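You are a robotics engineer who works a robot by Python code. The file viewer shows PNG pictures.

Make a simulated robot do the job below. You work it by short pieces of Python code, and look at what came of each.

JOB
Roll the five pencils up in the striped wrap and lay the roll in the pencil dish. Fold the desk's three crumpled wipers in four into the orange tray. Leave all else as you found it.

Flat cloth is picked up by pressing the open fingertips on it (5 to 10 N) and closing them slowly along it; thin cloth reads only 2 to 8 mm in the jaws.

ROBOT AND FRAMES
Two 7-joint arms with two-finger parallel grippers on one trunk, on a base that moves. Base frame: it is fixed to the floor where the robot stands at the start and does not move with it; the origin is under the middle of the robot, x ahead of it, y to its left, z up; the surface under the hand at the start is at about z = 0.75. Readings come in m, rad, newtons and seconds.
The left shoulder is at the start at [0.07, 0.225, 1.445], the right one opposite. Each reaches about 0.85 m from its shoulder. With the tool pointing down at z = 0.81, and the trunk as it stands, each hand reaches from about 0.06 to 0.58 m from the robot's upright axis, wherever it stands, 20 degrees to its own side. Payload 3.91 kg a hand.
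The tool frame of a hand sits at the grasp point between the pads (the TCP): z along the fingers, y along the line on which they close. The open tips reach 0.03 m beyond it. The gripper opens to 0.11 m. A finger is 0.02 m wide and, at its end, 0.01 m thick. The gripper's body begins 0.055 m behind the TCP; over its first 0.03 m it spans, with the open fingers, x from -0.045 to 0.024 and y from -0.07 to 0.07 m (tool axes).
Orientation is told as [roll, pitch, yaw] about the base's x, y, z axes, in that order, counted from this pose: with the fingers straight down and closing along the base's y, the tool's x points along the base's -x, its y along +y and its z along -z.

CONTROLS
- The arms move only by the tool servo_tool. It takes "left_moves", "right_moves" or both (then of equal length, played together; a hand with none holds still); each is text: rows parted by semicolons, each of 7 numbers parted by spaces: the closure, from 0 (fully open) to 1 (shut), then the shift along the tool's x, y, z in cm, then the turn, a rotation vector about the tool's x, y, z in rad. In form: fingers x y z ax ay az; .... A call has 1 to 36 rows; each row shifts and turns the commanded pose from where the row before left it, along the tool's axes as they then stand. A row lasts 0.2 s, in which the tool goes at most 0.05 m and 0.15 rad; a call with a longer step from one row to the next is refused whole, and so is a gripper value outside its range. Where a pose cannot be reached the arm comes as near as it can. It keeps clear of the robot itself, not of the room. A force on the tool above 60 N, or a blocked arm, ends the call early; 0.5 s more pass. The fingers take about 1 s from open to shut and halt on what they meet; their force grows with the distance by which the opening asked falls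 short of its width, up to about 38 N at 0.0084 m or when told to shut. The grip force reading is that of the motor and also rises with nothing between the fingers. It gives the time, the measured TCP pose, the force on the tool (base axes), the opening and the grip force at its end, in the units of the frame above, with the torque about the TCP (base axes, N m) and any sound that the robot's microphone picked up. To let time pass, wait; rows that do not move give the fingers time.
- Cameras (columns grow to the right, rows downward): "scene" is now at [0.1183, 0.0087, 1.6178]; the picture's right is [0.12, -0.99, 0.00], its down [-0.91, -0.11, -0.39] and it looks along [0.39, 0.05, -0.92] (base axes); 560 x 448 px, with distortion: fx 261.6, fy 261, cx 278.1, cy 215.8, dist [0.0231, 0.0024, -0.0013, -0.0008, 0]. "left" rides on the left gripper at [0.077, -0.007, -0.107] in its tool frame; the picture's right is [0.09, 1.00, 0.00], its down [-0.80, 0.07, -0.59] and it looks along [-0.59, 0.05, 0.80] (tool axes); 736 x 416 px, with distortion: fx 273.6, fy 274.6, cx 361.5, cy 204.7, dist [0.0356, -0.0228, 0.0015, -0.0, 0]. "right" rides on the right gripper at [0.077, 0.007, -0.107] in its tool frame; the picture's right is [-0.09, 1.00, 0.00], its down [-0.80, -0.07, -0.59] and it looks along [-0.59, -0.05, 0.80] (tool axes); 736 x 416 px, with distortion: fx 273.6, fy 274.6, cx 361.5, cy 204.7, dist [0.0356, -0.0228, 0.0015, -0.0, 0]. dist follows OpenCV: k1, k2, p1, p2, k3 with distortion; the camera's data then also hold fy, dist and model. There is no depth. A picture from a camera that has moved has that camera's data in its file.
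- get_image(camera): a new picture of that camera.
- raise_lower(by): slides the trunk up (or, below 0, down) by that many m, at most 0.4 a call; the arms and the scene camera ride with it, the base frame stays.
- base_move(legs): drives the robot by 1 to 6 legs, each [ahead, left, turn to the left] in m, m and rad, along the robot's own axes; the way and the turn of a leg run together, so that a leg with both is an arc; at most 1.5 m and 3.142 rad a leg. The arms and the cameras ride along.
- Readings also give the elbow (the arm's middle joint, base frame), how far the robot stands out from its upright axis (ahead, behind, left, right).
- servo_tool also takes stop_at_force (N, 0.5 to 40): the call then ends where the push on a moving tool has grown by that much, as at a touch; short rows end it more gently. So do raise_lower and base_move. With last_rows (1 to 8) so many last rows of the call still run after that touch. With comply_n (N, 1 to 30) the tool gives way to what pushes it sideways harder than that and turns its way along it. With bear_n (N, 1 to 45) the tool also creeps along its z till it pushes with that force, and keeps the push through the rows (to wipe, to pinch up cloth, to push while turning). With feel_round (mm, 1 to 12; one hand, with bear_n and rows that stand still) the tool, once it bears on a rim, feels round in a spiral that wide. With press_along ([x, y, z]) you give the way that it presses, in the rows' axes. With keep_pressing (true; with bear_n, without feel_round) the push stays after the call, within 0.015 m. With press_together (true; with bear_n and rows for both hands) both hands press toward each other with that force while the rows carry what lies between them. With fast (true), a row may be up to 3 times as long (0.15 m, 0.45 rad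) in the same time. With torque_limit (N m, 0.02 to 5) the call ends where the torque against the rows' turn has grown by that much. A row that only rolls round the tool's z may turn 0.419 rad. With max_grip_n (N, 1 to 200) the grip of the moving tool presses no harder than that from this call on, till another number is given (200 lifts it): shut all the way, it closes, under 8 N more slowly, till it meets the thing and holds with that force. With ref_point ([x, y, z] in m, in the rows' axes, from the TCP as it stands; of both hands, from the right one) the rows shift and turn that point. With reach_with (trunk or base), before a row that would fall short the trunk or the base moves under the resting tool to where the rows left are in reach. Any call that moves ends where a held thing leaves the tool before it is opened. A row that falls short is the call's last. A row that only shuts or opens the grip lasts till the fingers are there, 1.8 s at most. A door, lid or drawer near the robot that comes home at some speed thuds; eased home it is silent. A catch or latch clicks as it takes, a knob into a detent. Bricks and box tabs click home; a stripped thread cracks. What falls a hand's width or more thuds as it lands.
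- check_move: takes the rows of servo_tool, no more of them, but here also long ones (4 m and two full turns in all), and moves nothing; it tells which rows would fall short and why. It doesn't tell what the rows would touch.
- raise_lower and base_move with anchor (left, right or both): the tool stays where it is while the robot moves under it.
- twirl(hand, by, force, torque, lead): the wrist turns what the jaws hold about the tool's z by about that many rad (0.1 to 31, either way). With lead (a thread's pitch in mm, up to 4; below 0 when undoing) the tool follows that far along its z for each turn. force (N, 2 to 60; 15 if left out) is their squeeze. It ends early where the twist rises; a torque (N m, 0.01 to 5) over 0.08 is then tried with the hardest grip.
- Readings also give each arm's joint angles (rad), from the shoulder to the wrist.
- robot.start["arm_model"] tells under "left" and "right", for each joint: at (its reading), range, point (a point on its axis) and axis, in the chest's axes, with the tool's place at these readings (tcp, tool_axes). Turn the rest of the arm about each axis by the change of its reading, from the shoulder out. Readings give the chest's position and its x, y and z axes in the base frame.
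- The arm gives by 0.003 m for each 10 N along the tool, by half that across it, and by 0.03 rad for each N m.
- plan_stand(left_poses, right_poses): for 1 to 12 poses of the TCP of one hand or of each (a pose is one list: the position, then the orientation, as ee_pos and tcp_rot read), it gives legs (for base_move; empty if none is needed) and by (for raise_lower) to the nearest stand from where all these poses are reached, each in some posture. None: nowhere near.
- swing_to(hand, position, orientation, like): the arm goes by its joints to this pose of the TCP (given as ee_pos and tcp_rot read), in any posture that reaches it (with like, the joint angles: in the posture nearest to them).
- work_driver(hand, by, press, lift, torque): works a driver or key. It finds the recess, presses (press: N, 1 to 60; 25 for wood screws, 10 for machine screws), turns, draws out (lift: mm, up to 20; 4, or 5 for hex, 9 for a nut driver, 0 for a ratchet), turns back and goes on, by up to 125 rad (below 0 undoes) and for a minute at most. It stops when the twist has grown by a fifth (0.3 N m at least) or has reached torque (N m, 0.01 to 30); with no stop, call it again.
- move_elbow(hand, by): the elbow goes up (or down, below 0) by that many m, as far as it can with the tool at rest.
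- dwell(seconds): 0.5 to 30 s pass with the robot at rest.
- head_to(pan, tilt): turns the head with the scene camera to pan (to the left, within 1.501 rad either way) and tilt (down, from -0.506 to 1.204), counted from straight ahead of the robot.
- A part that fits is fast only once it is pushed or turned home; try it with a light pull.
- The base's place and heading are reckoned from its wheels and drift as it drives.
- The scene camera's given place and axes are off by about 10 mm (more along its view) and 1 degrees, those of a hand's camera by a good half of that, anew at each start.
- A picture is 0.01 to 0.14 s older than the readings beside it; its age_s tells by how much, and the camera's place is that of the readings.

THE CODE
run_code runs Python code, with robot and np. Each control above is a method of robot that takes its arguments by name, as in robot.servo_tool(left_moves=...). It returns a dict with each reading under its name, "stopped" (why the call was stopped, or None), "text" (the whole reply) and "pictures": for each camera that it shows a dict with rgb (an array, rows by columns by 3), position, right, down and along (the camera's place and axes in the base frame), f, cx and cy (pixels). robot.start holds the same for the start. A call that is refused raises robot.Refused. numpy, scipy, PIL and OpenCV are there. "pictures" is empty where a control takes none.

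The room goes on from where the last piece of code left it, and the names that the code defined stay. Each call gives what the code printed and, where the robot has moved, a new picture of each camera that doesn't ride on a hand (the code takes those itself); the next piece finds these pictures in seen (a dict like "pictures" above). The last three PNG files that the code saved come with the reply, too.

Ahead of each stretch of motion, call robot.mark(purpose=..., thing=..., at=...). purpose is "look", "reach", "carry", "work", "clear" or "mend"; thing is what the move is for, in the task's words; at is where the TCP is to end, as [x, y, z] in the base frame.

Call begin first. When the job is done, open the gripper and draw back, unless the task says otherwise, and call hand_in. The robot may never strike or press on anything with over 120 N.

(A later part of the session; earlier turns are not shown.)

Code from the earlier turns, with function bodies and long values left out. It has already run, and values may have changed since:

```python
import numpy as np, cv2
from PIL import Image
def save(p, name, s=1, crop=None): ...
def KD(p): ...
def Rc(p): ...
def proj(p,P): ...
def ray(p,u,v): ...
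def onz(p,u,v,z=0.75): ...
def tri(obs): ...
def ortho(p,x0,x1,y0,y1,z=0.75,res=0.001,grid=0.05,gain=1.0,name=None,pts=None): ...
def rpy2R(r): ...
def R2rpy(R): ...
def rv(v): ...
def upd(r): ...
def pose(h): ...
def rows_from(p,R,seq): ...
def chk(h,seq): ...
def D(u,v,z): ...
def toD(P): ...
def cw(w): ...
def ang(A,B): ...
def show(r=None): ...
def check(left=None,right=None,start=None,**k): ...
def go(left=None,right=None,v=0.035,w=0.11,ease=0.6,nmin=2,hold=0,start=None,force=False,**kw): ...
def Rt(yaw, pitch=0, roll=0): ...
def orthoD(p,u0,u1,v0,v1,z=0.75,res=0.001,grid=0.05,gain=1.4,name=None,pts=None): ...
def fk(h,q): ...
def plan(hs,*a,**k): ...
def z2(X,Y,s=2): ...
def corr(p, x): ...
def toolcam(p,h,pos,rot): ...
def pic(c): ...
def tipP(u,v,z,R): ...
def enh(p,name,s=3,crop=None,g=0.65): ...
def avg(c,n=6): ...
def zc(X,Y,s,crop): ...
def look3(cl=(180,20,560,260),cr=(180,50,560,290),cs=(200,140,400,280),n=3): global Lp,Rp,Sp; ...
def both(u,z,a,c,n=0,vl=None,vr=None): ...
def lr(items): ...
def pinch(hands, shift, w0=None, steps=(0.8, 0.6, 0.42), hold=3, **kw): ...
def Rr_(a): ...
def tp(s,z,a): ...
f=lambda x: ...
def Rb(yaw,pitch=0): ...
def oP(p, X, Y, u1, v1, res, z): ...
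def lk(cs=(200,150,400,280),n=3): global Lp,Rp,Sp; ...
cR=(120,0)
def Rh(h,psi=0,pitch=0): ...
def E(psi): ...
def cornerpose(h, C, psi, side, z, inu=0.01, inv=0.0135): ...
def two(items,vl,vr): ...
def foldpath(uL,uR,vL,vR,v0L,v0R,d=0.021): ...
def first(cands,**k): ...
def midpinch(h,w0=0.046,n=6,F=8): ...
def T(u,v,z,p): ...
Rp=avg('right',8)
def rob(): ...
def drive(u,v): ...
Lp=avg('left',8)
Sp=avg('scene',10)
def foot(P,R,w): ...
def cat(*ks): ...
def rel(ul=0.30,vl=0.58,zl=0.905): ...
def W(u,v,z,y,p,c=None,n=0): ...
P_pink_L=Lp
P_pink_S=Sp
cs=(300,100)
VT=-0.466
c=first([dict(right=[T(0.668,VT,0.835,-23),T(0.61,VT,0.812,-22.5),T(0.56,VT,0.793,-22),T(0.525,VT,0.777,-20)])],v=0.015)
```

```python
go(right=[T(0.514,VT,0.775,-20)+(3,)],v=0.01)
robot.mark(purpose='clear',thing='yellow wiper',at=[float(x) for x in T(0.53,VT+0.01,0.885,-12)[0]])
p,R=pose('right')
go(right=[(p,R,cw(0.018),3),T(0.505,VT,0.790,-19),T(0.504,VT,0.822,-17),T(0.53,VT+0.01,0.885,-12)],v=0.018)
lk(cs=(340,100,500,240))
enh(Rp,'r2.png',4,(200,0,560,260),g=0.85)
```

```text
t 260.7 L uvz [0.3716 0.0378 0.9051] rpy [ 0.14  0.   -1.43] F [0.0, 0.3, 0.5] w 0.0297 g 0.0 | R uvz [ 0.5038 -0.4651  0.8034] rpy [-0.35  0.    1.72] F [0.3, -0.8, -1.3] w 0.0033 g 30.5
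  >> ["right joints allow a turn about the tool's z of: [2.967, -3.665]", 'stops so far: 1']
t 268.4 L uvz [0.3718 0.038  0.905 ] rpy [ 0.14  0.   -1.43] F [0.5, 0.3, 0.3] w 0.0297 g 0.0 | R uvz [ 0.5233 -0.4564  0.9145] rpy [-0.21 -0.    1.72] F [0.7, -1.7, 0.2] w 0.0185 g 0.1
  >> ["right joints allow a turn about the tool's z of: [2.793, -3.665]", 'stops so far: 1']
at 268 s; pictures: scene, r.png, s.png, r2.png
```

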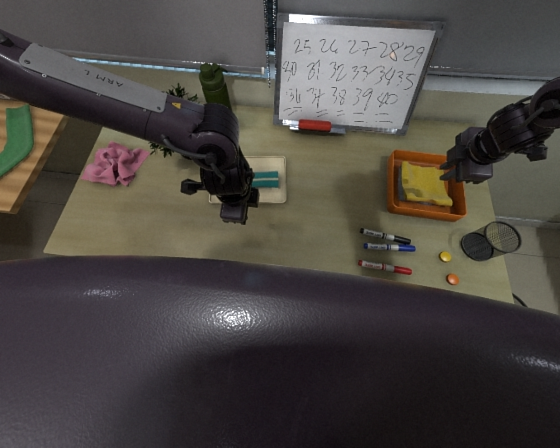

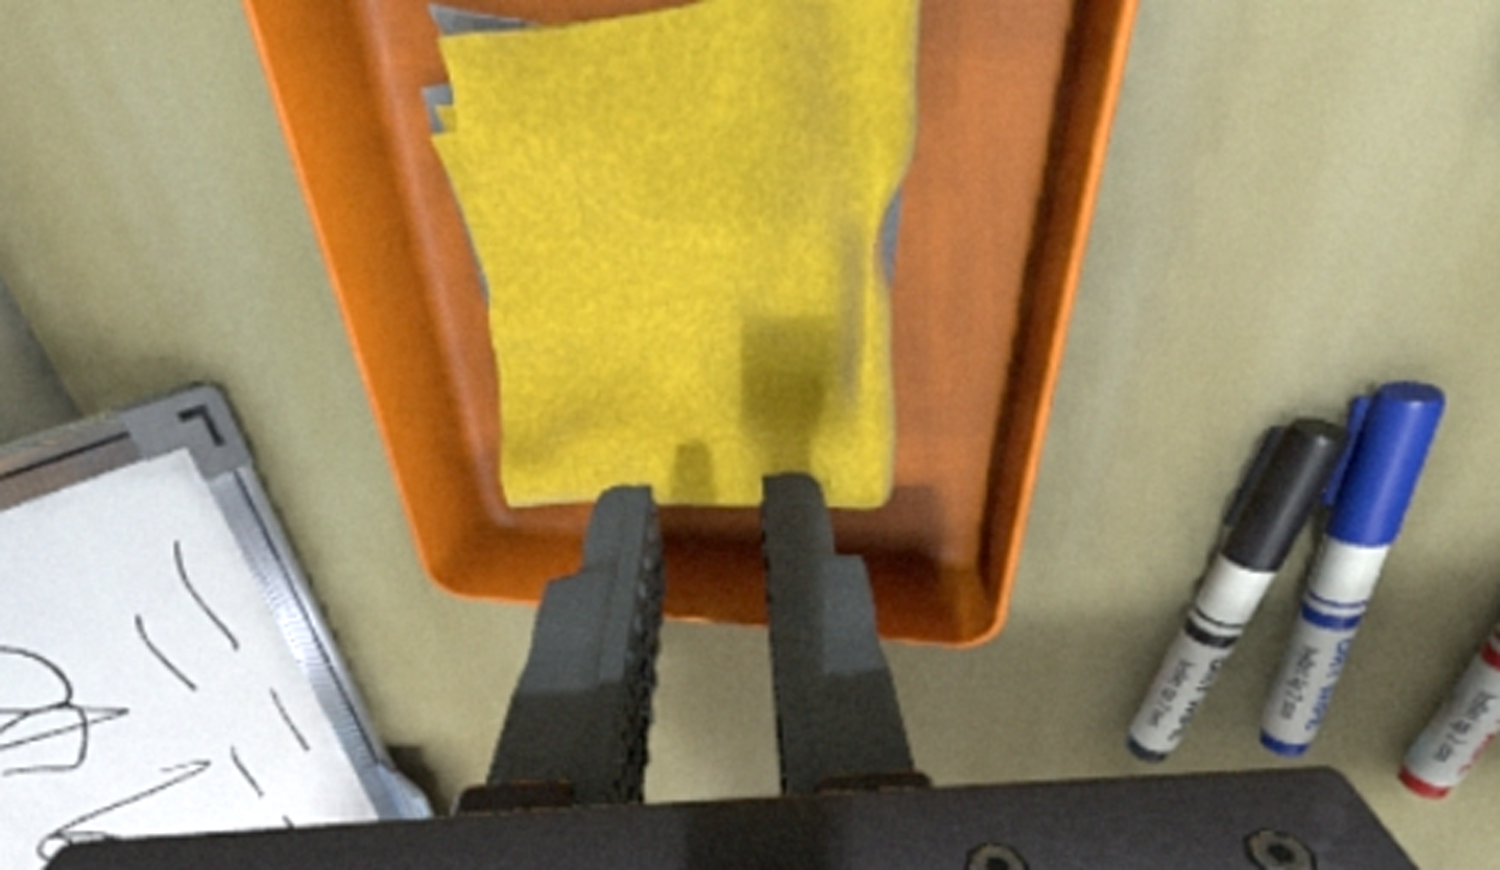

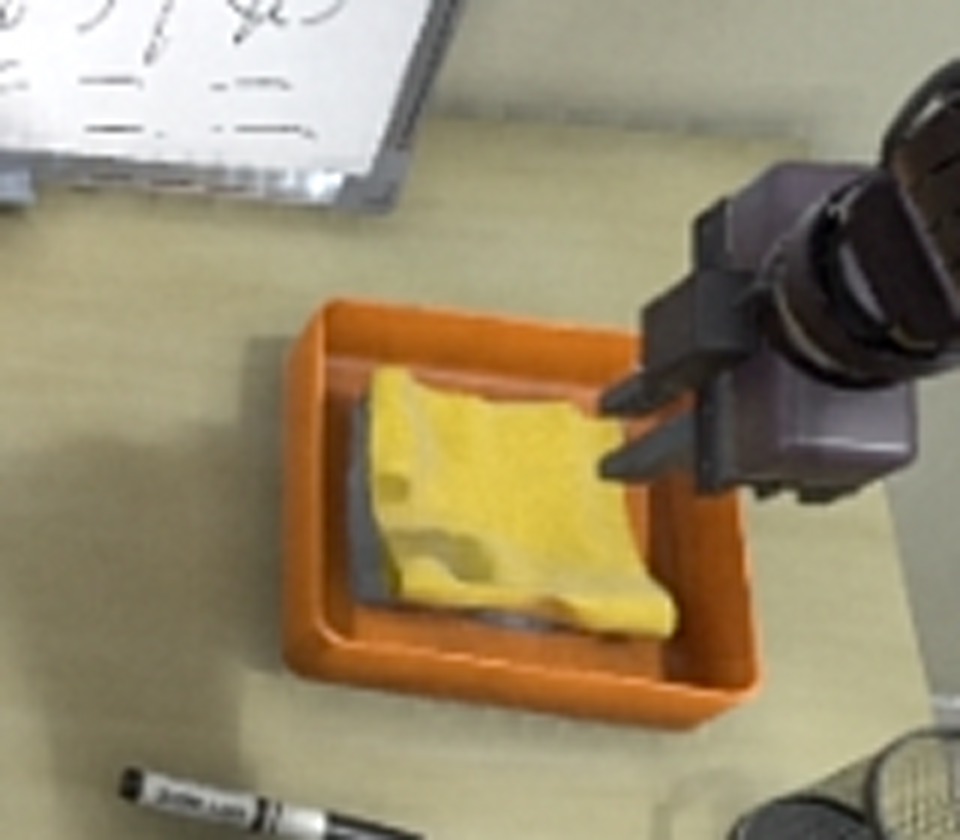

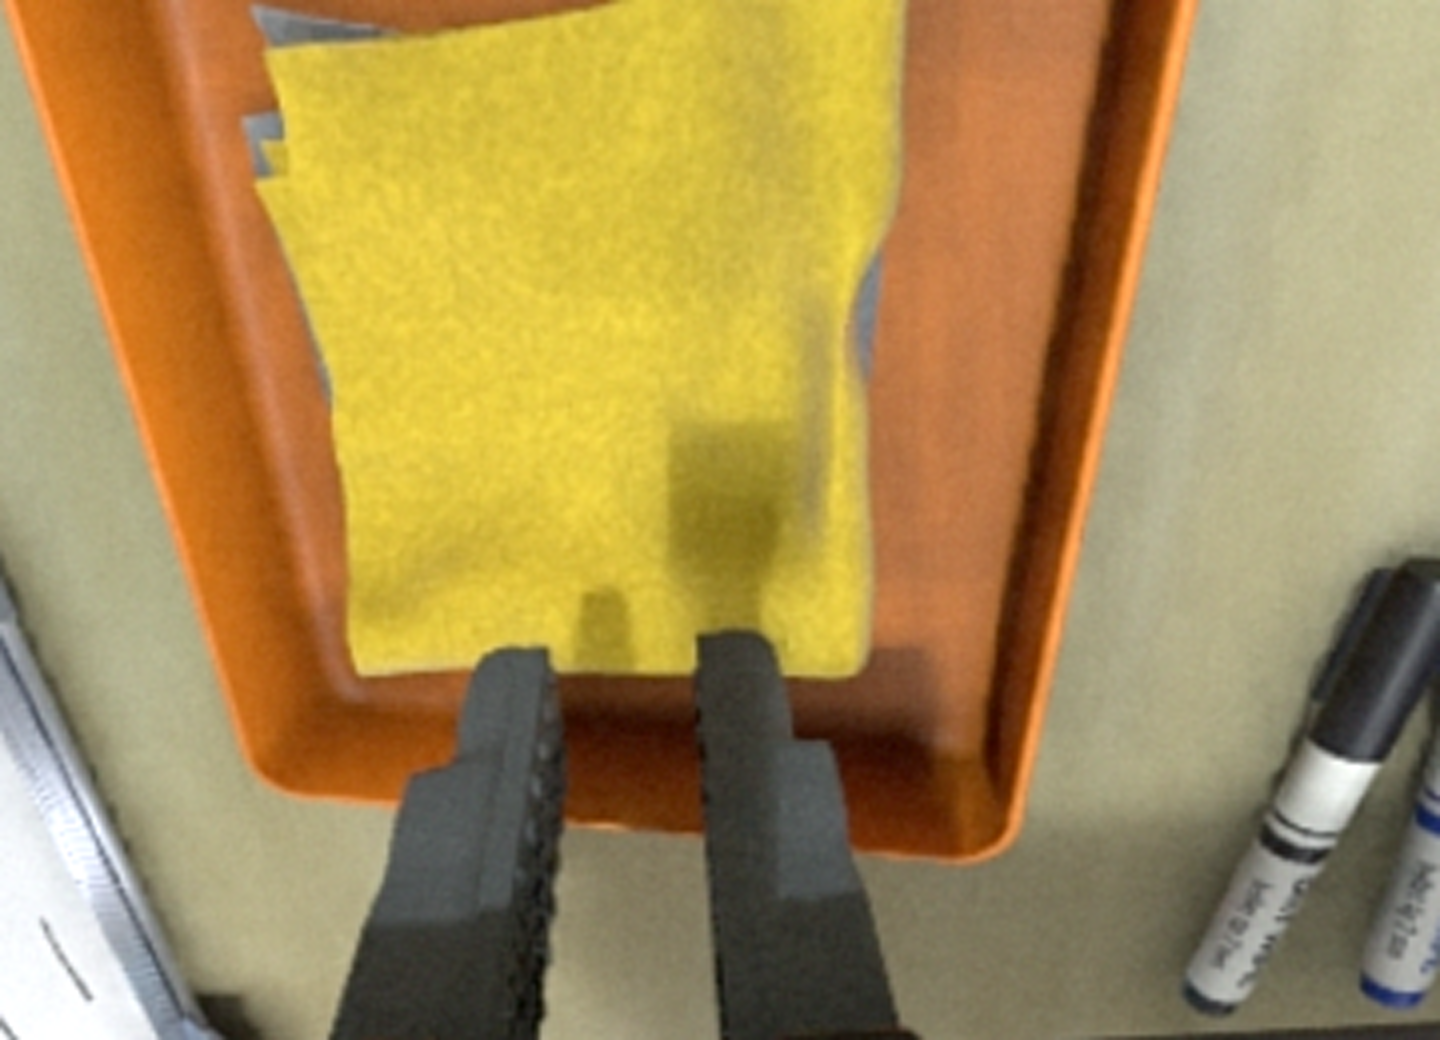

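```python
p0,R0=pose('left')
def camat(P,R):
    q=dict(Lp); M=R@R0.T
    q['position']=P+M@(Lp['position']-p0)
    for k in('right','down','along'): q[k]=M@Lp[k]
    return q
q=camat(D(0.3755,0.6027,0.7943),Rh('left',13.8,0))
X,e=tri([(q,*zc(325,92,3,cR)),(P_pink_S,*zc(175,538,6,(190,120)))]); print('side table corner',toD(X),e)
zt=X[2]
print('edge',toD(onz(q,*zc(1490,510,3,cR),zt)),toD(onz(P_pink_L,*zc(1490,76,3,cR),zt)))
cs=(190,120)
for n,a,b in(('NL',(1178,297),(398,346)),('FL',(1443,343),(445,170)),('NR',(1020,657),(678,390)),('pt',(1459,497),(548,120)),('curl',(1047,607),(617,378))):
    X,e=tri([(P_pink_L,*zc(*a,3,cR)),(P_pink_S,*zc(*b,6,cs))]); print(n,toD(X),e,toD(onz(P_pink_L,*zc(*a,3,cR),0.752)),toD(onz(P_pink_S,*zc(*b,6,cs),0.752)))
a=orthoD(P_pink_L,0.42,0.66,0.38,0.62,z=0.752,res=0.0003,grid=0.02,gain=1.2)
b=orthoD(P_pink_S,0.42,0.66,0.38,0.62,z=0.752,res=0.0003,grid=0.02,gain=1.5)
Image.fromarray(np.hstack([a,b])).save('o.png')
```

```text
side table corner [0.3185 0.659  0.8237] [array([1.4, 2.7]), array([-0.2,  0.1])]
edge [0.4417 0.6602 0.8237] [0.4719 0.6596 0.8237]
NL [0.4767 0.5891 0.746 ] [array([-1.2,  0.2]), array([-0.1, -0.3])] [0.4733 0.5909 0.752 ] [0.4721 0.5876 0.752 ]
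FL [0.5868 0.5796 0.7524] [array([-0.2,  0.1]), array([-0., -0.])] [0.5875 0.5796 0.752 ] [0.5869 0.5795 0.752 ]
NR [0.4626 0.4382 0.7566] [array([-1.3, -0.2]), array([-0. , -0.5])] [0.4679 0.4338 0.752 ] [0.4634 0.4378 0.752 ]
pt [0.6143 0.5256 0.7701] [array([-1.2,  0.2]), array([-0.2, -0.3])] [0.6415 0.5159 0.752 ] [0.6276 0.5268 0.752 ]
curl [0.4617 0.4702 0.7629] [array([-0.9, -0.1]), array([-0. , -0.3])] [0.4713 0.4617 0.752 ] [0.4668 0.4702 0.752 ]
at 268 s; pictures: o.png
```

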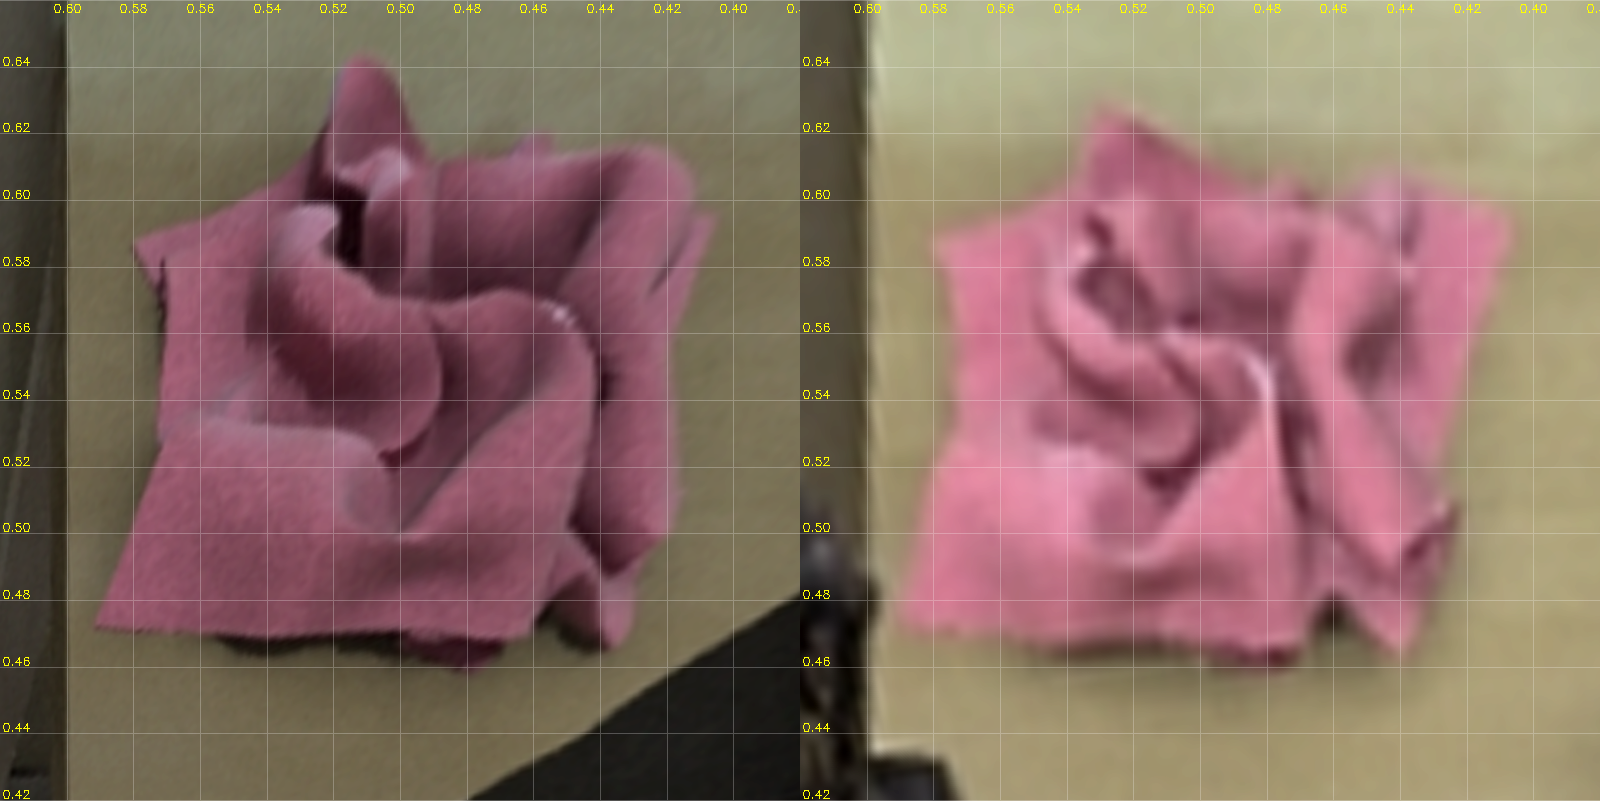

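```python
P,R=cornerpose('left',(0.4725,0.589),-2,1,0.749,inu=0.010,inv=0.017)
robot.mark(purpose='reach',thing='pink wiper',at=[float(x) for x in P])
drive(-0.068,0.448)
lk(cs=(190,120,400,280))
```

```text
t 271.6 L uvz [0.3002 0.5563 0.9052] rpy [ 0.14  0.   -1.42] F [-0.4, 0.4, 0.1] w 0.0297 g 0.0 | R uvz [0.4606 0.0644 0.9143] rpy [-0.21 -0.    1.74] F [0.7, -1.2, -0.6] w 0.0185 g 0.1
  >> ['stops so far: 1']
(array([-0.0726,  0.4288]), 0.157)
at 272 s; pictures: scene, l.png, r.png, s.png
```

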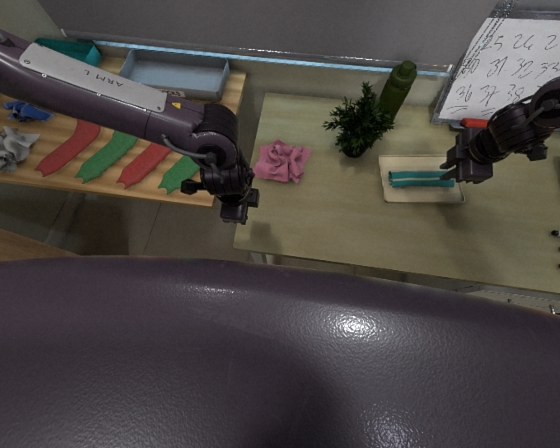

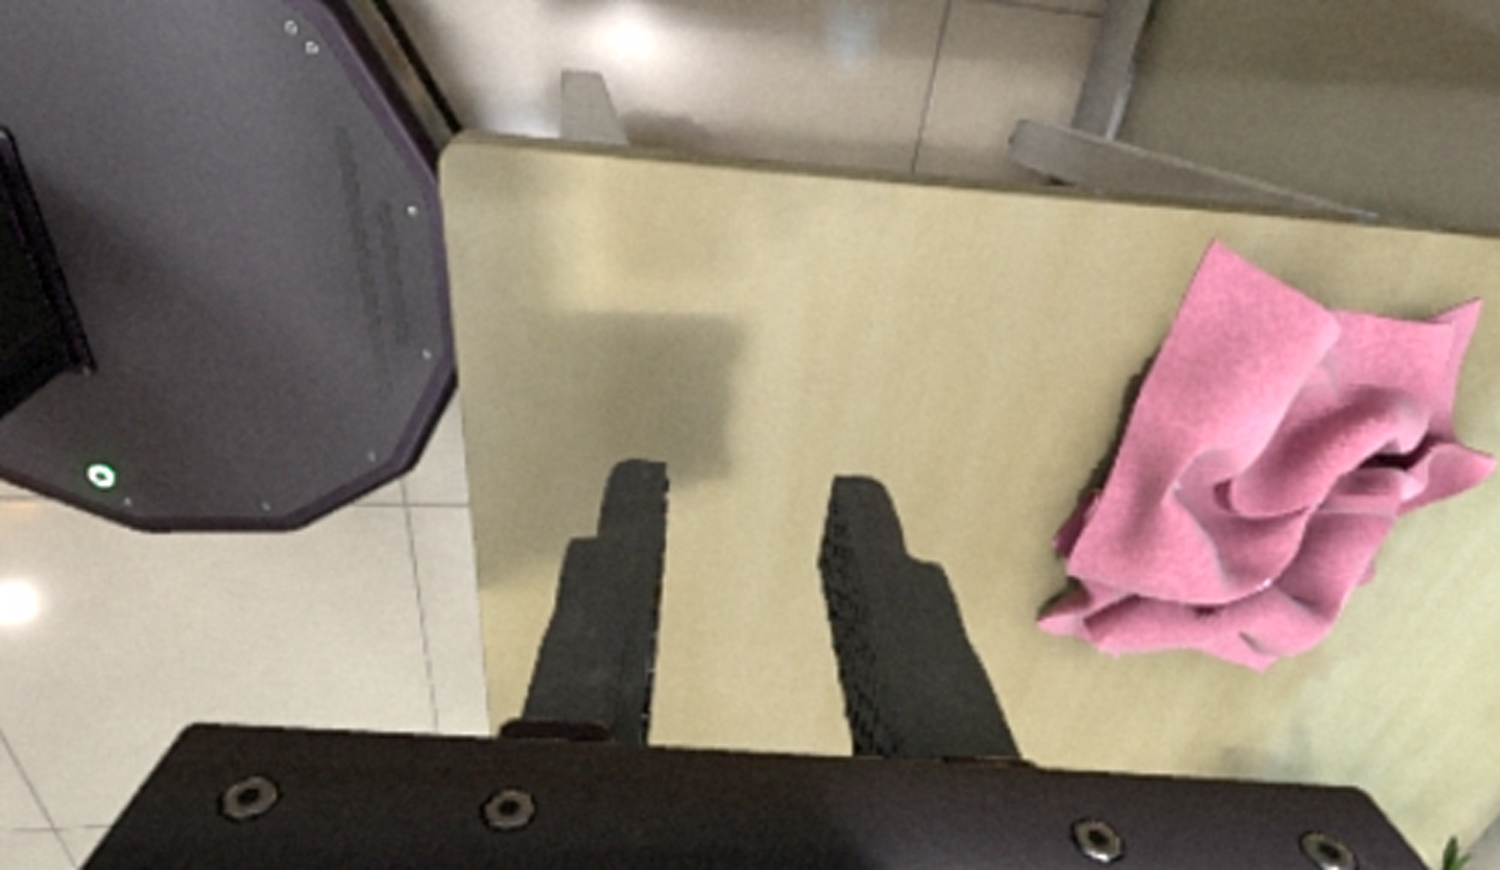

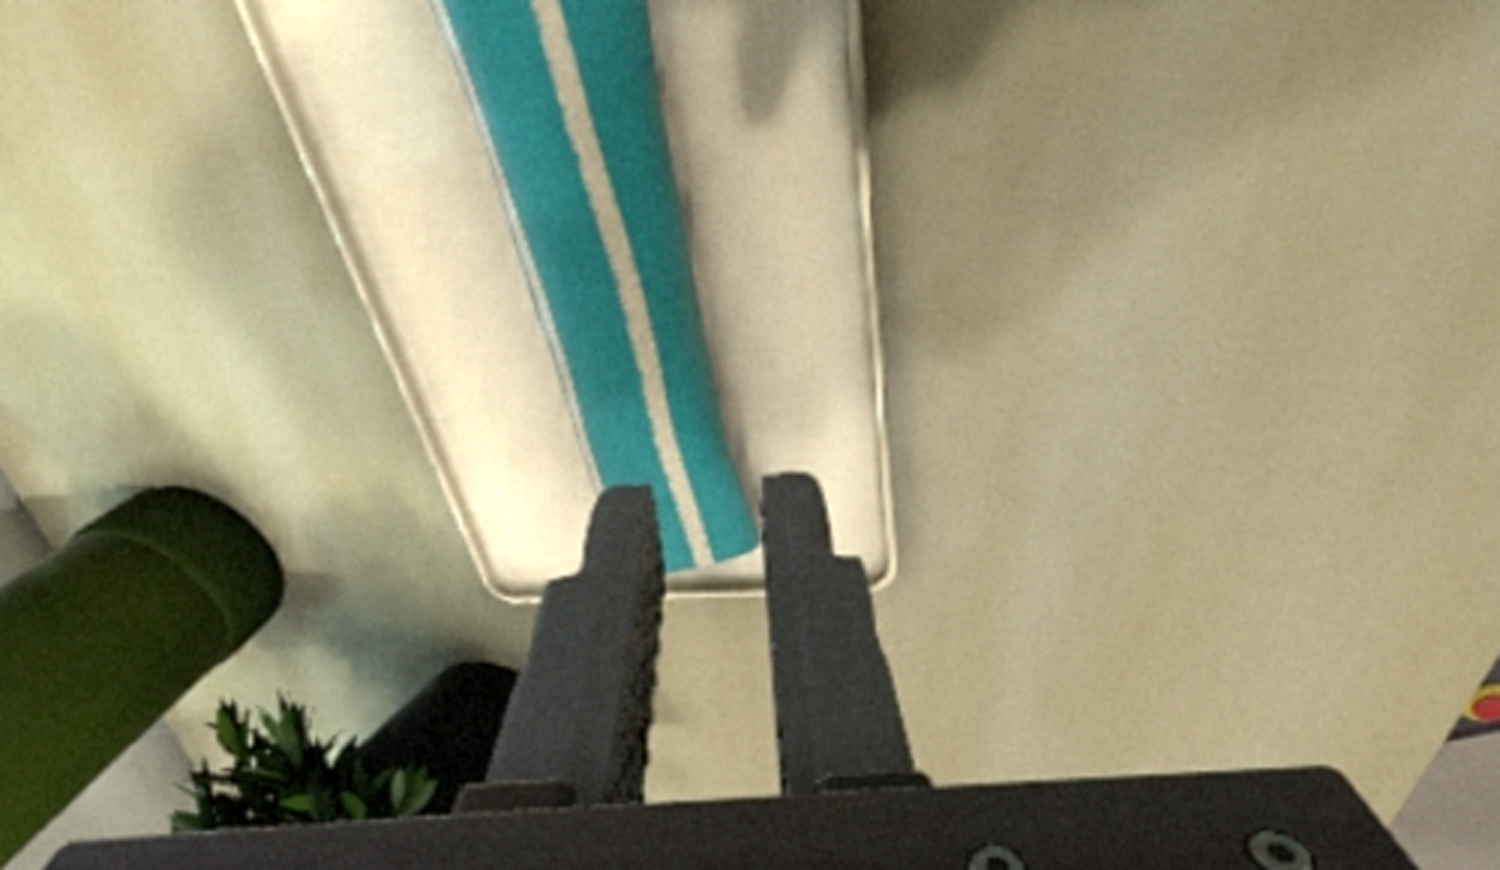

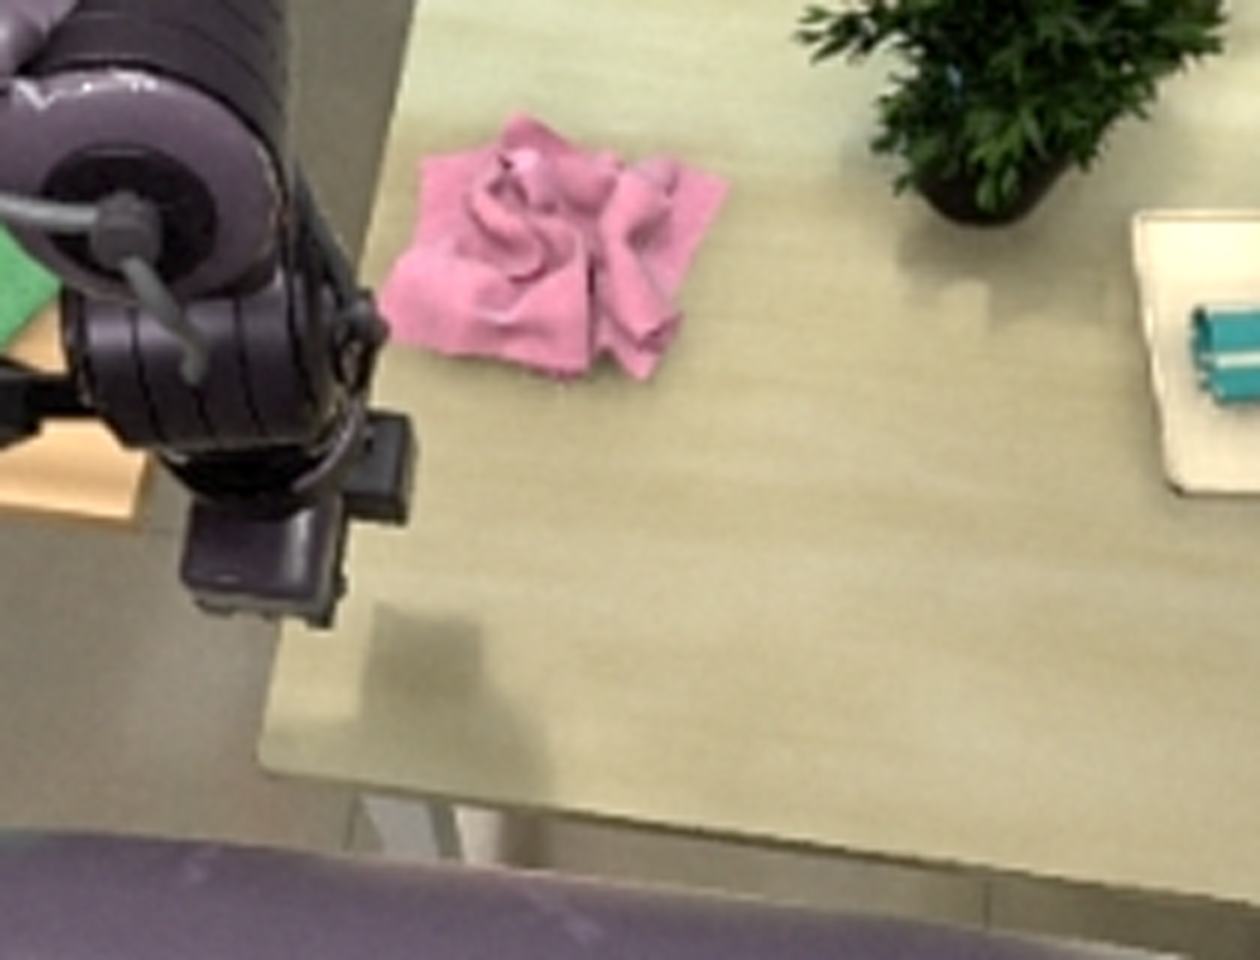

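```python
C=toD(onz(Lp,*zc(1216,239,3,cR),0.751)); print('NL',C, 'NR',toD(onz(Lp,*zc(1038,625,3,cR),0.756)))
P,R=cornerpose('left',C,-2,1,0.749,inu=0.010,inv=0.017); print(toD(P))
cands=[dict(left=[(D(0.42,0.562,0.86),Rh('left',-1,-5),cw(0.03)),(P+[0,0,0.035],R,None)],
            right=[(D(0.40,0.22,0.895),Rh('right',0,-8),cw(0.03)),(D(0.40,vv,0.865),Rh('right',0,-3),None)]) for vv in(0.385,0.36)]
c=first(cands,v=0.035)
go(**c,v=0.035)
lk(cs=(190,120,400,280))
```

```text
NL [0.4795 0.5868 0.751 ] NR [0.4679 0.4334 0.756 ]
[0.4879 0.5695 0.779 ]
candidate 0 [10 rows] every row is in reach
t 274.8 L uvz [0.4885 0.5712 0.8137] rpy [ 0.04 -0.01 -1.45] F [-0.8, -0.8, -0.1] w 0.0297 g 0.0 | R uvz [0.3994 0.3853 0.864 ] rpy [-0.05 -0.    1.72] F [0.8, -0.4, 0.3] w 0.0304 g 0.0
  >> ["left joints allow a turn about the tool's z of: [4.014, -5.061]", "right joints allow a turn about the tool's z of: [2.094, -4.538]", 'stops so far: 1']
at 275 s; pictures: scene, l.png, r.png, s.png
```

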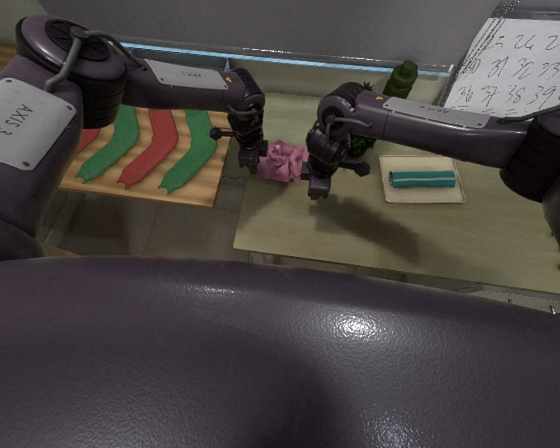

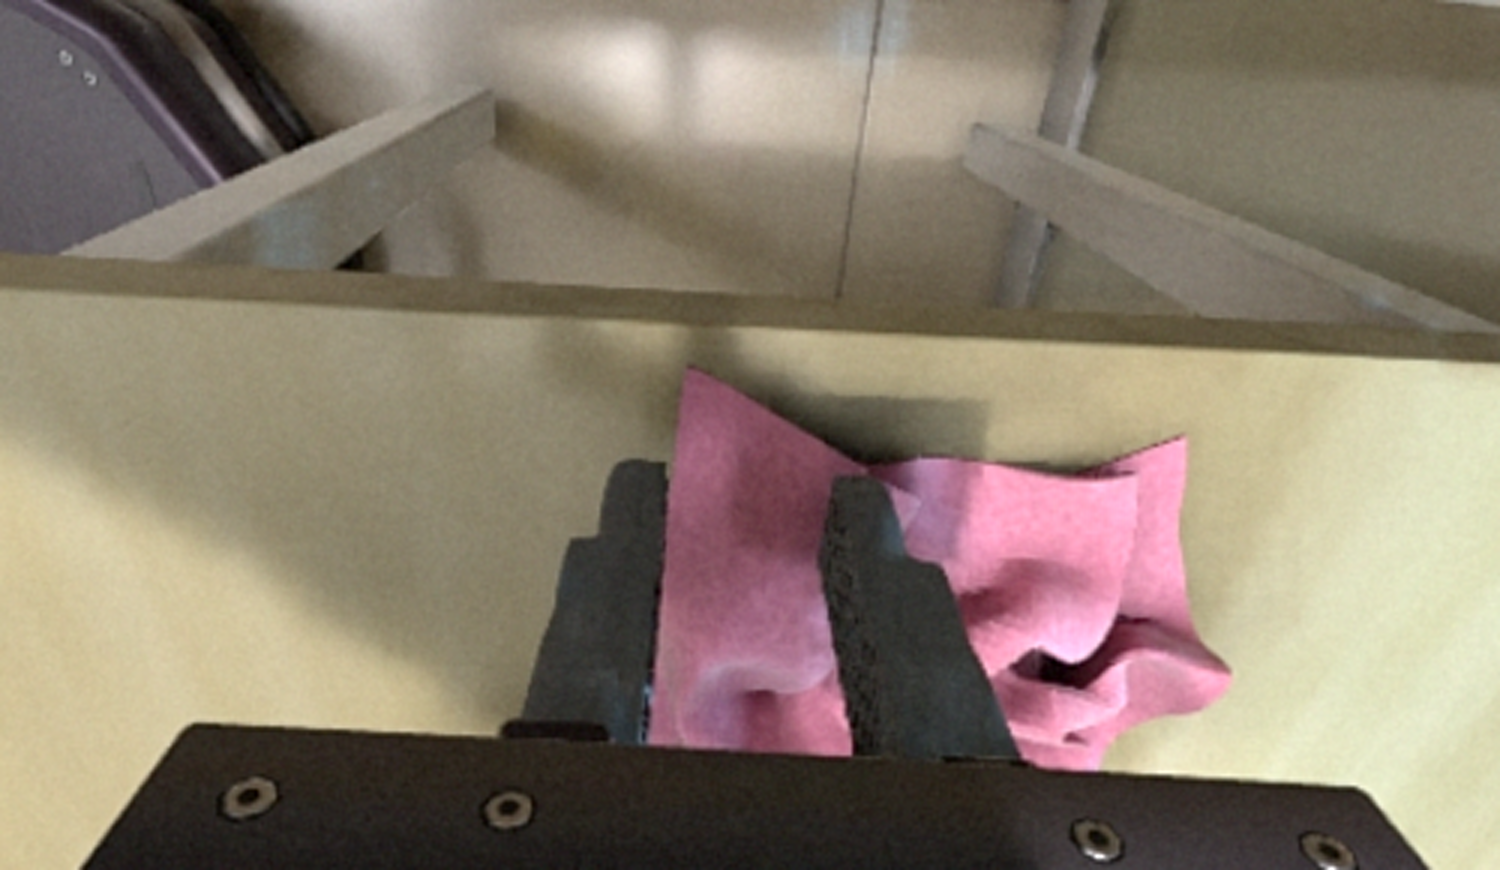

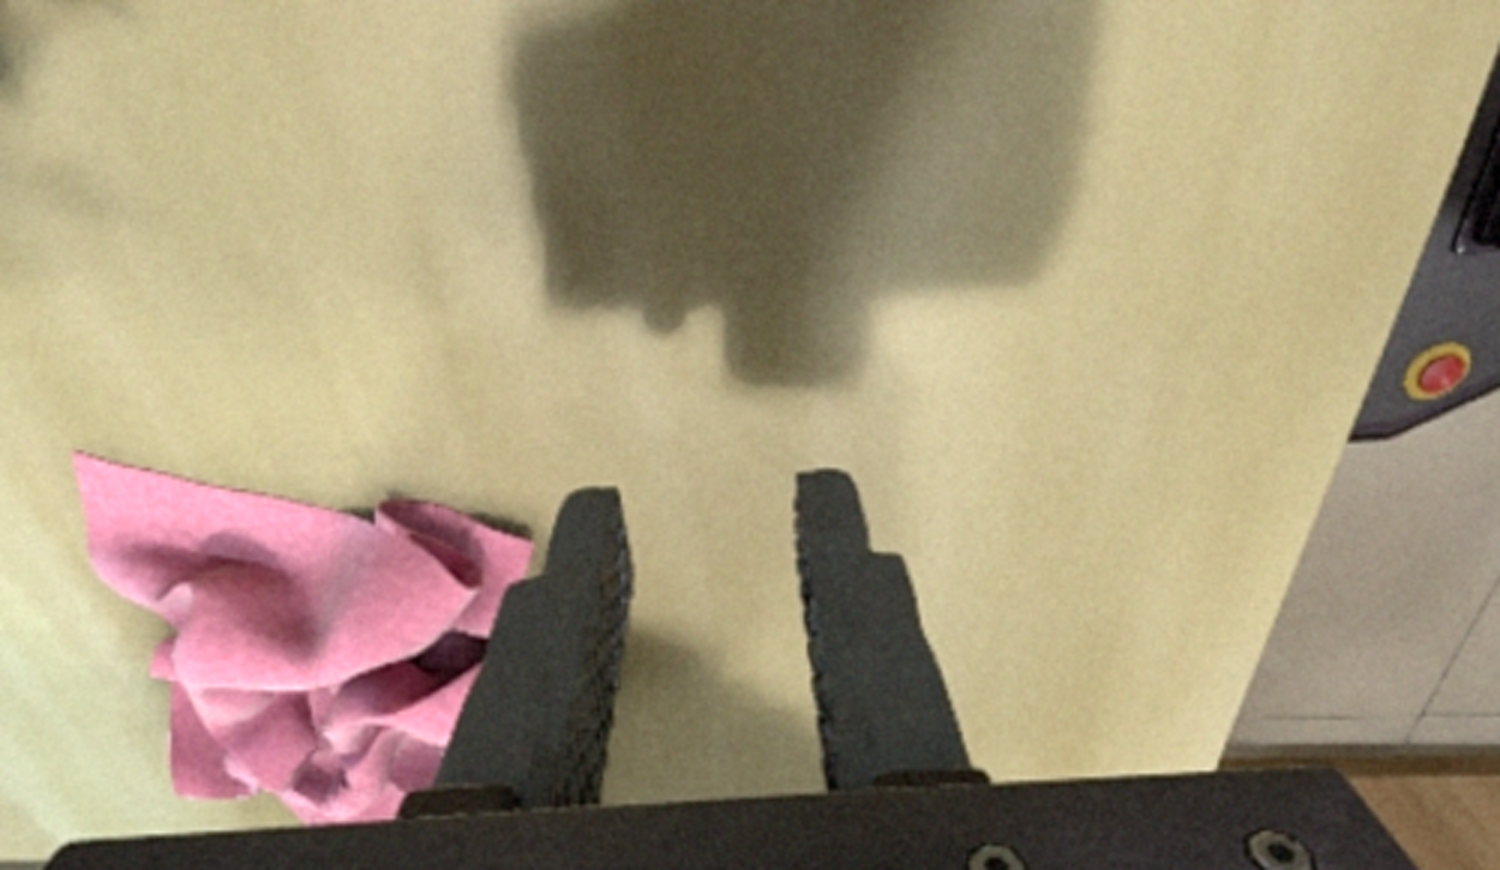

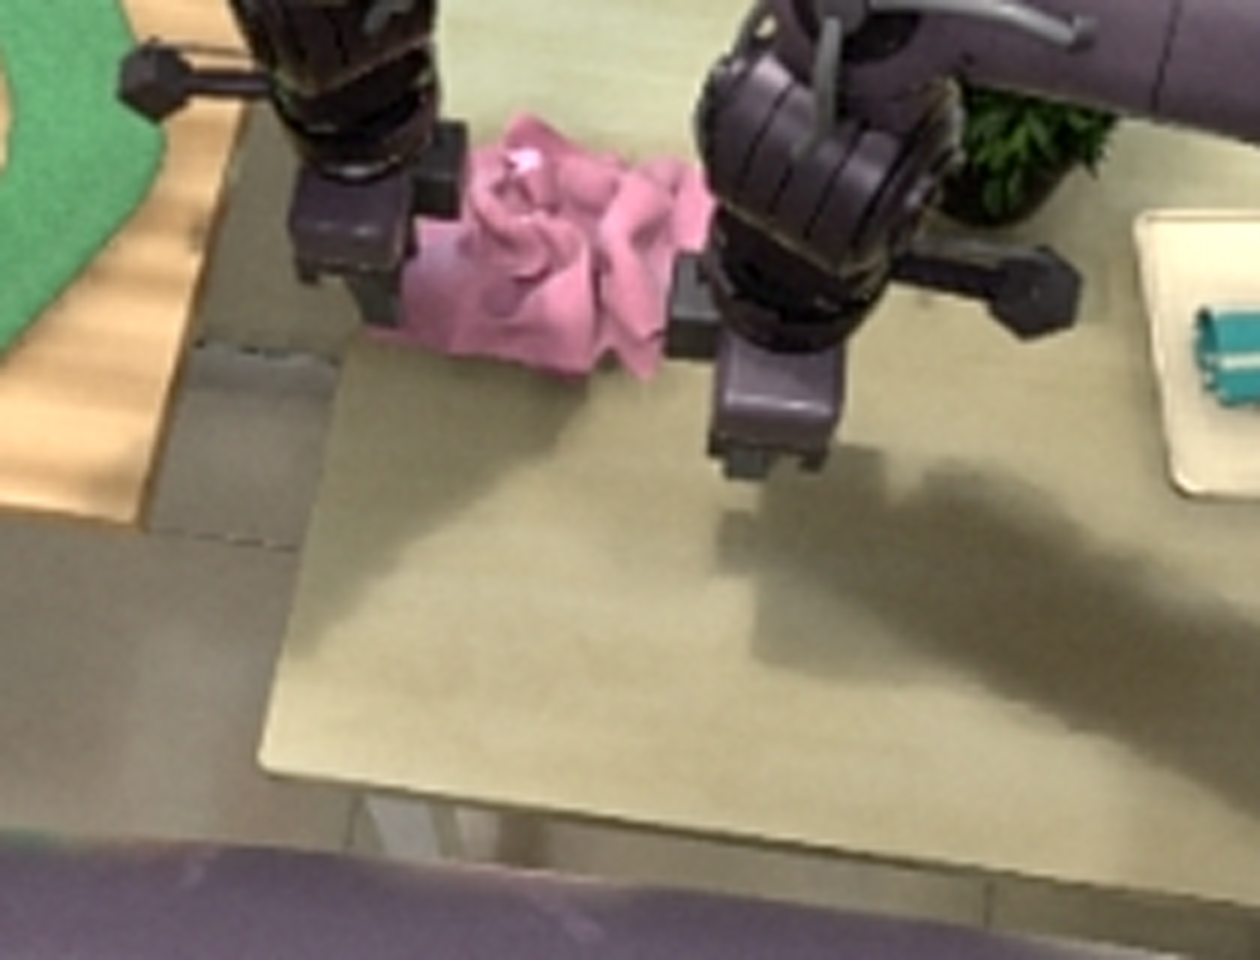

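```python
C=toD(onz(Lp,*zc(688,366,3,cR),0.751)); print('NL',C, toD(onz(Lp,*zc(672,500,3,cR),0.753)))
P,R=cornerpose('left',C,-1,1,0.749,inu=0.009,inv=0.018); print(toD(P))
orthoD(Lp,0.44,0.58,0.49,0.61,z=0.751,res=0.00015,grid=0.02,gain=1.4,name='o.png',pts=foot(P,R,0.030));
```

```text
NL [0.4796 0.5868 0.751 ] [0.4767 0.5557 0.753 ]
[0.4872 0.5687 0.779 ]
at 275 s; pictures: o.png
```

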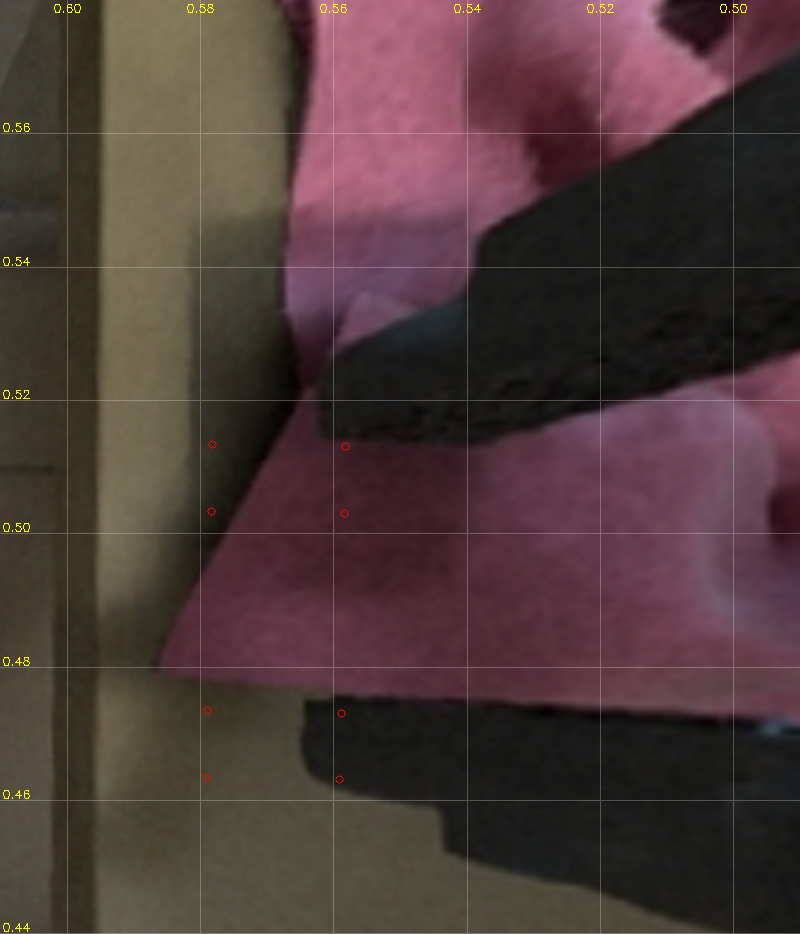

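```python
P,R=cornerpose('left',C,-4,1,0.749,inu=0.008,inv=0.017); print(toD(P))
robot.mark(purpose='reach',thing='pink wiper',at=[float(x) for x in P])
go(left=[(P,R,cw(0.026))],v=0.008,ease=0.9,hold=2)
lk(cs=(190,120,400,280))
```

```text
[0.4854 0.5694 0.779 ]
t 276.4 L uvz [0.4858 0.5697 0.782 ] rpy [ 0.04  0.   -1.49] F [-1.5, 0.9, 10.3] w 0.0267 g 0.1 | R uvz [0.3994 0.3854 0.8645] rpy [-0.05 -0.    1.72] F [-0.1, -0.1, 1.0] w 0.0304 g 0.1
  >> ["left joints allow a turn about the tool's z of: [4.014, -4.887]", 'stops so far: 1']
at 276 s; pictures: scene, l.png, r.png, s.png
```

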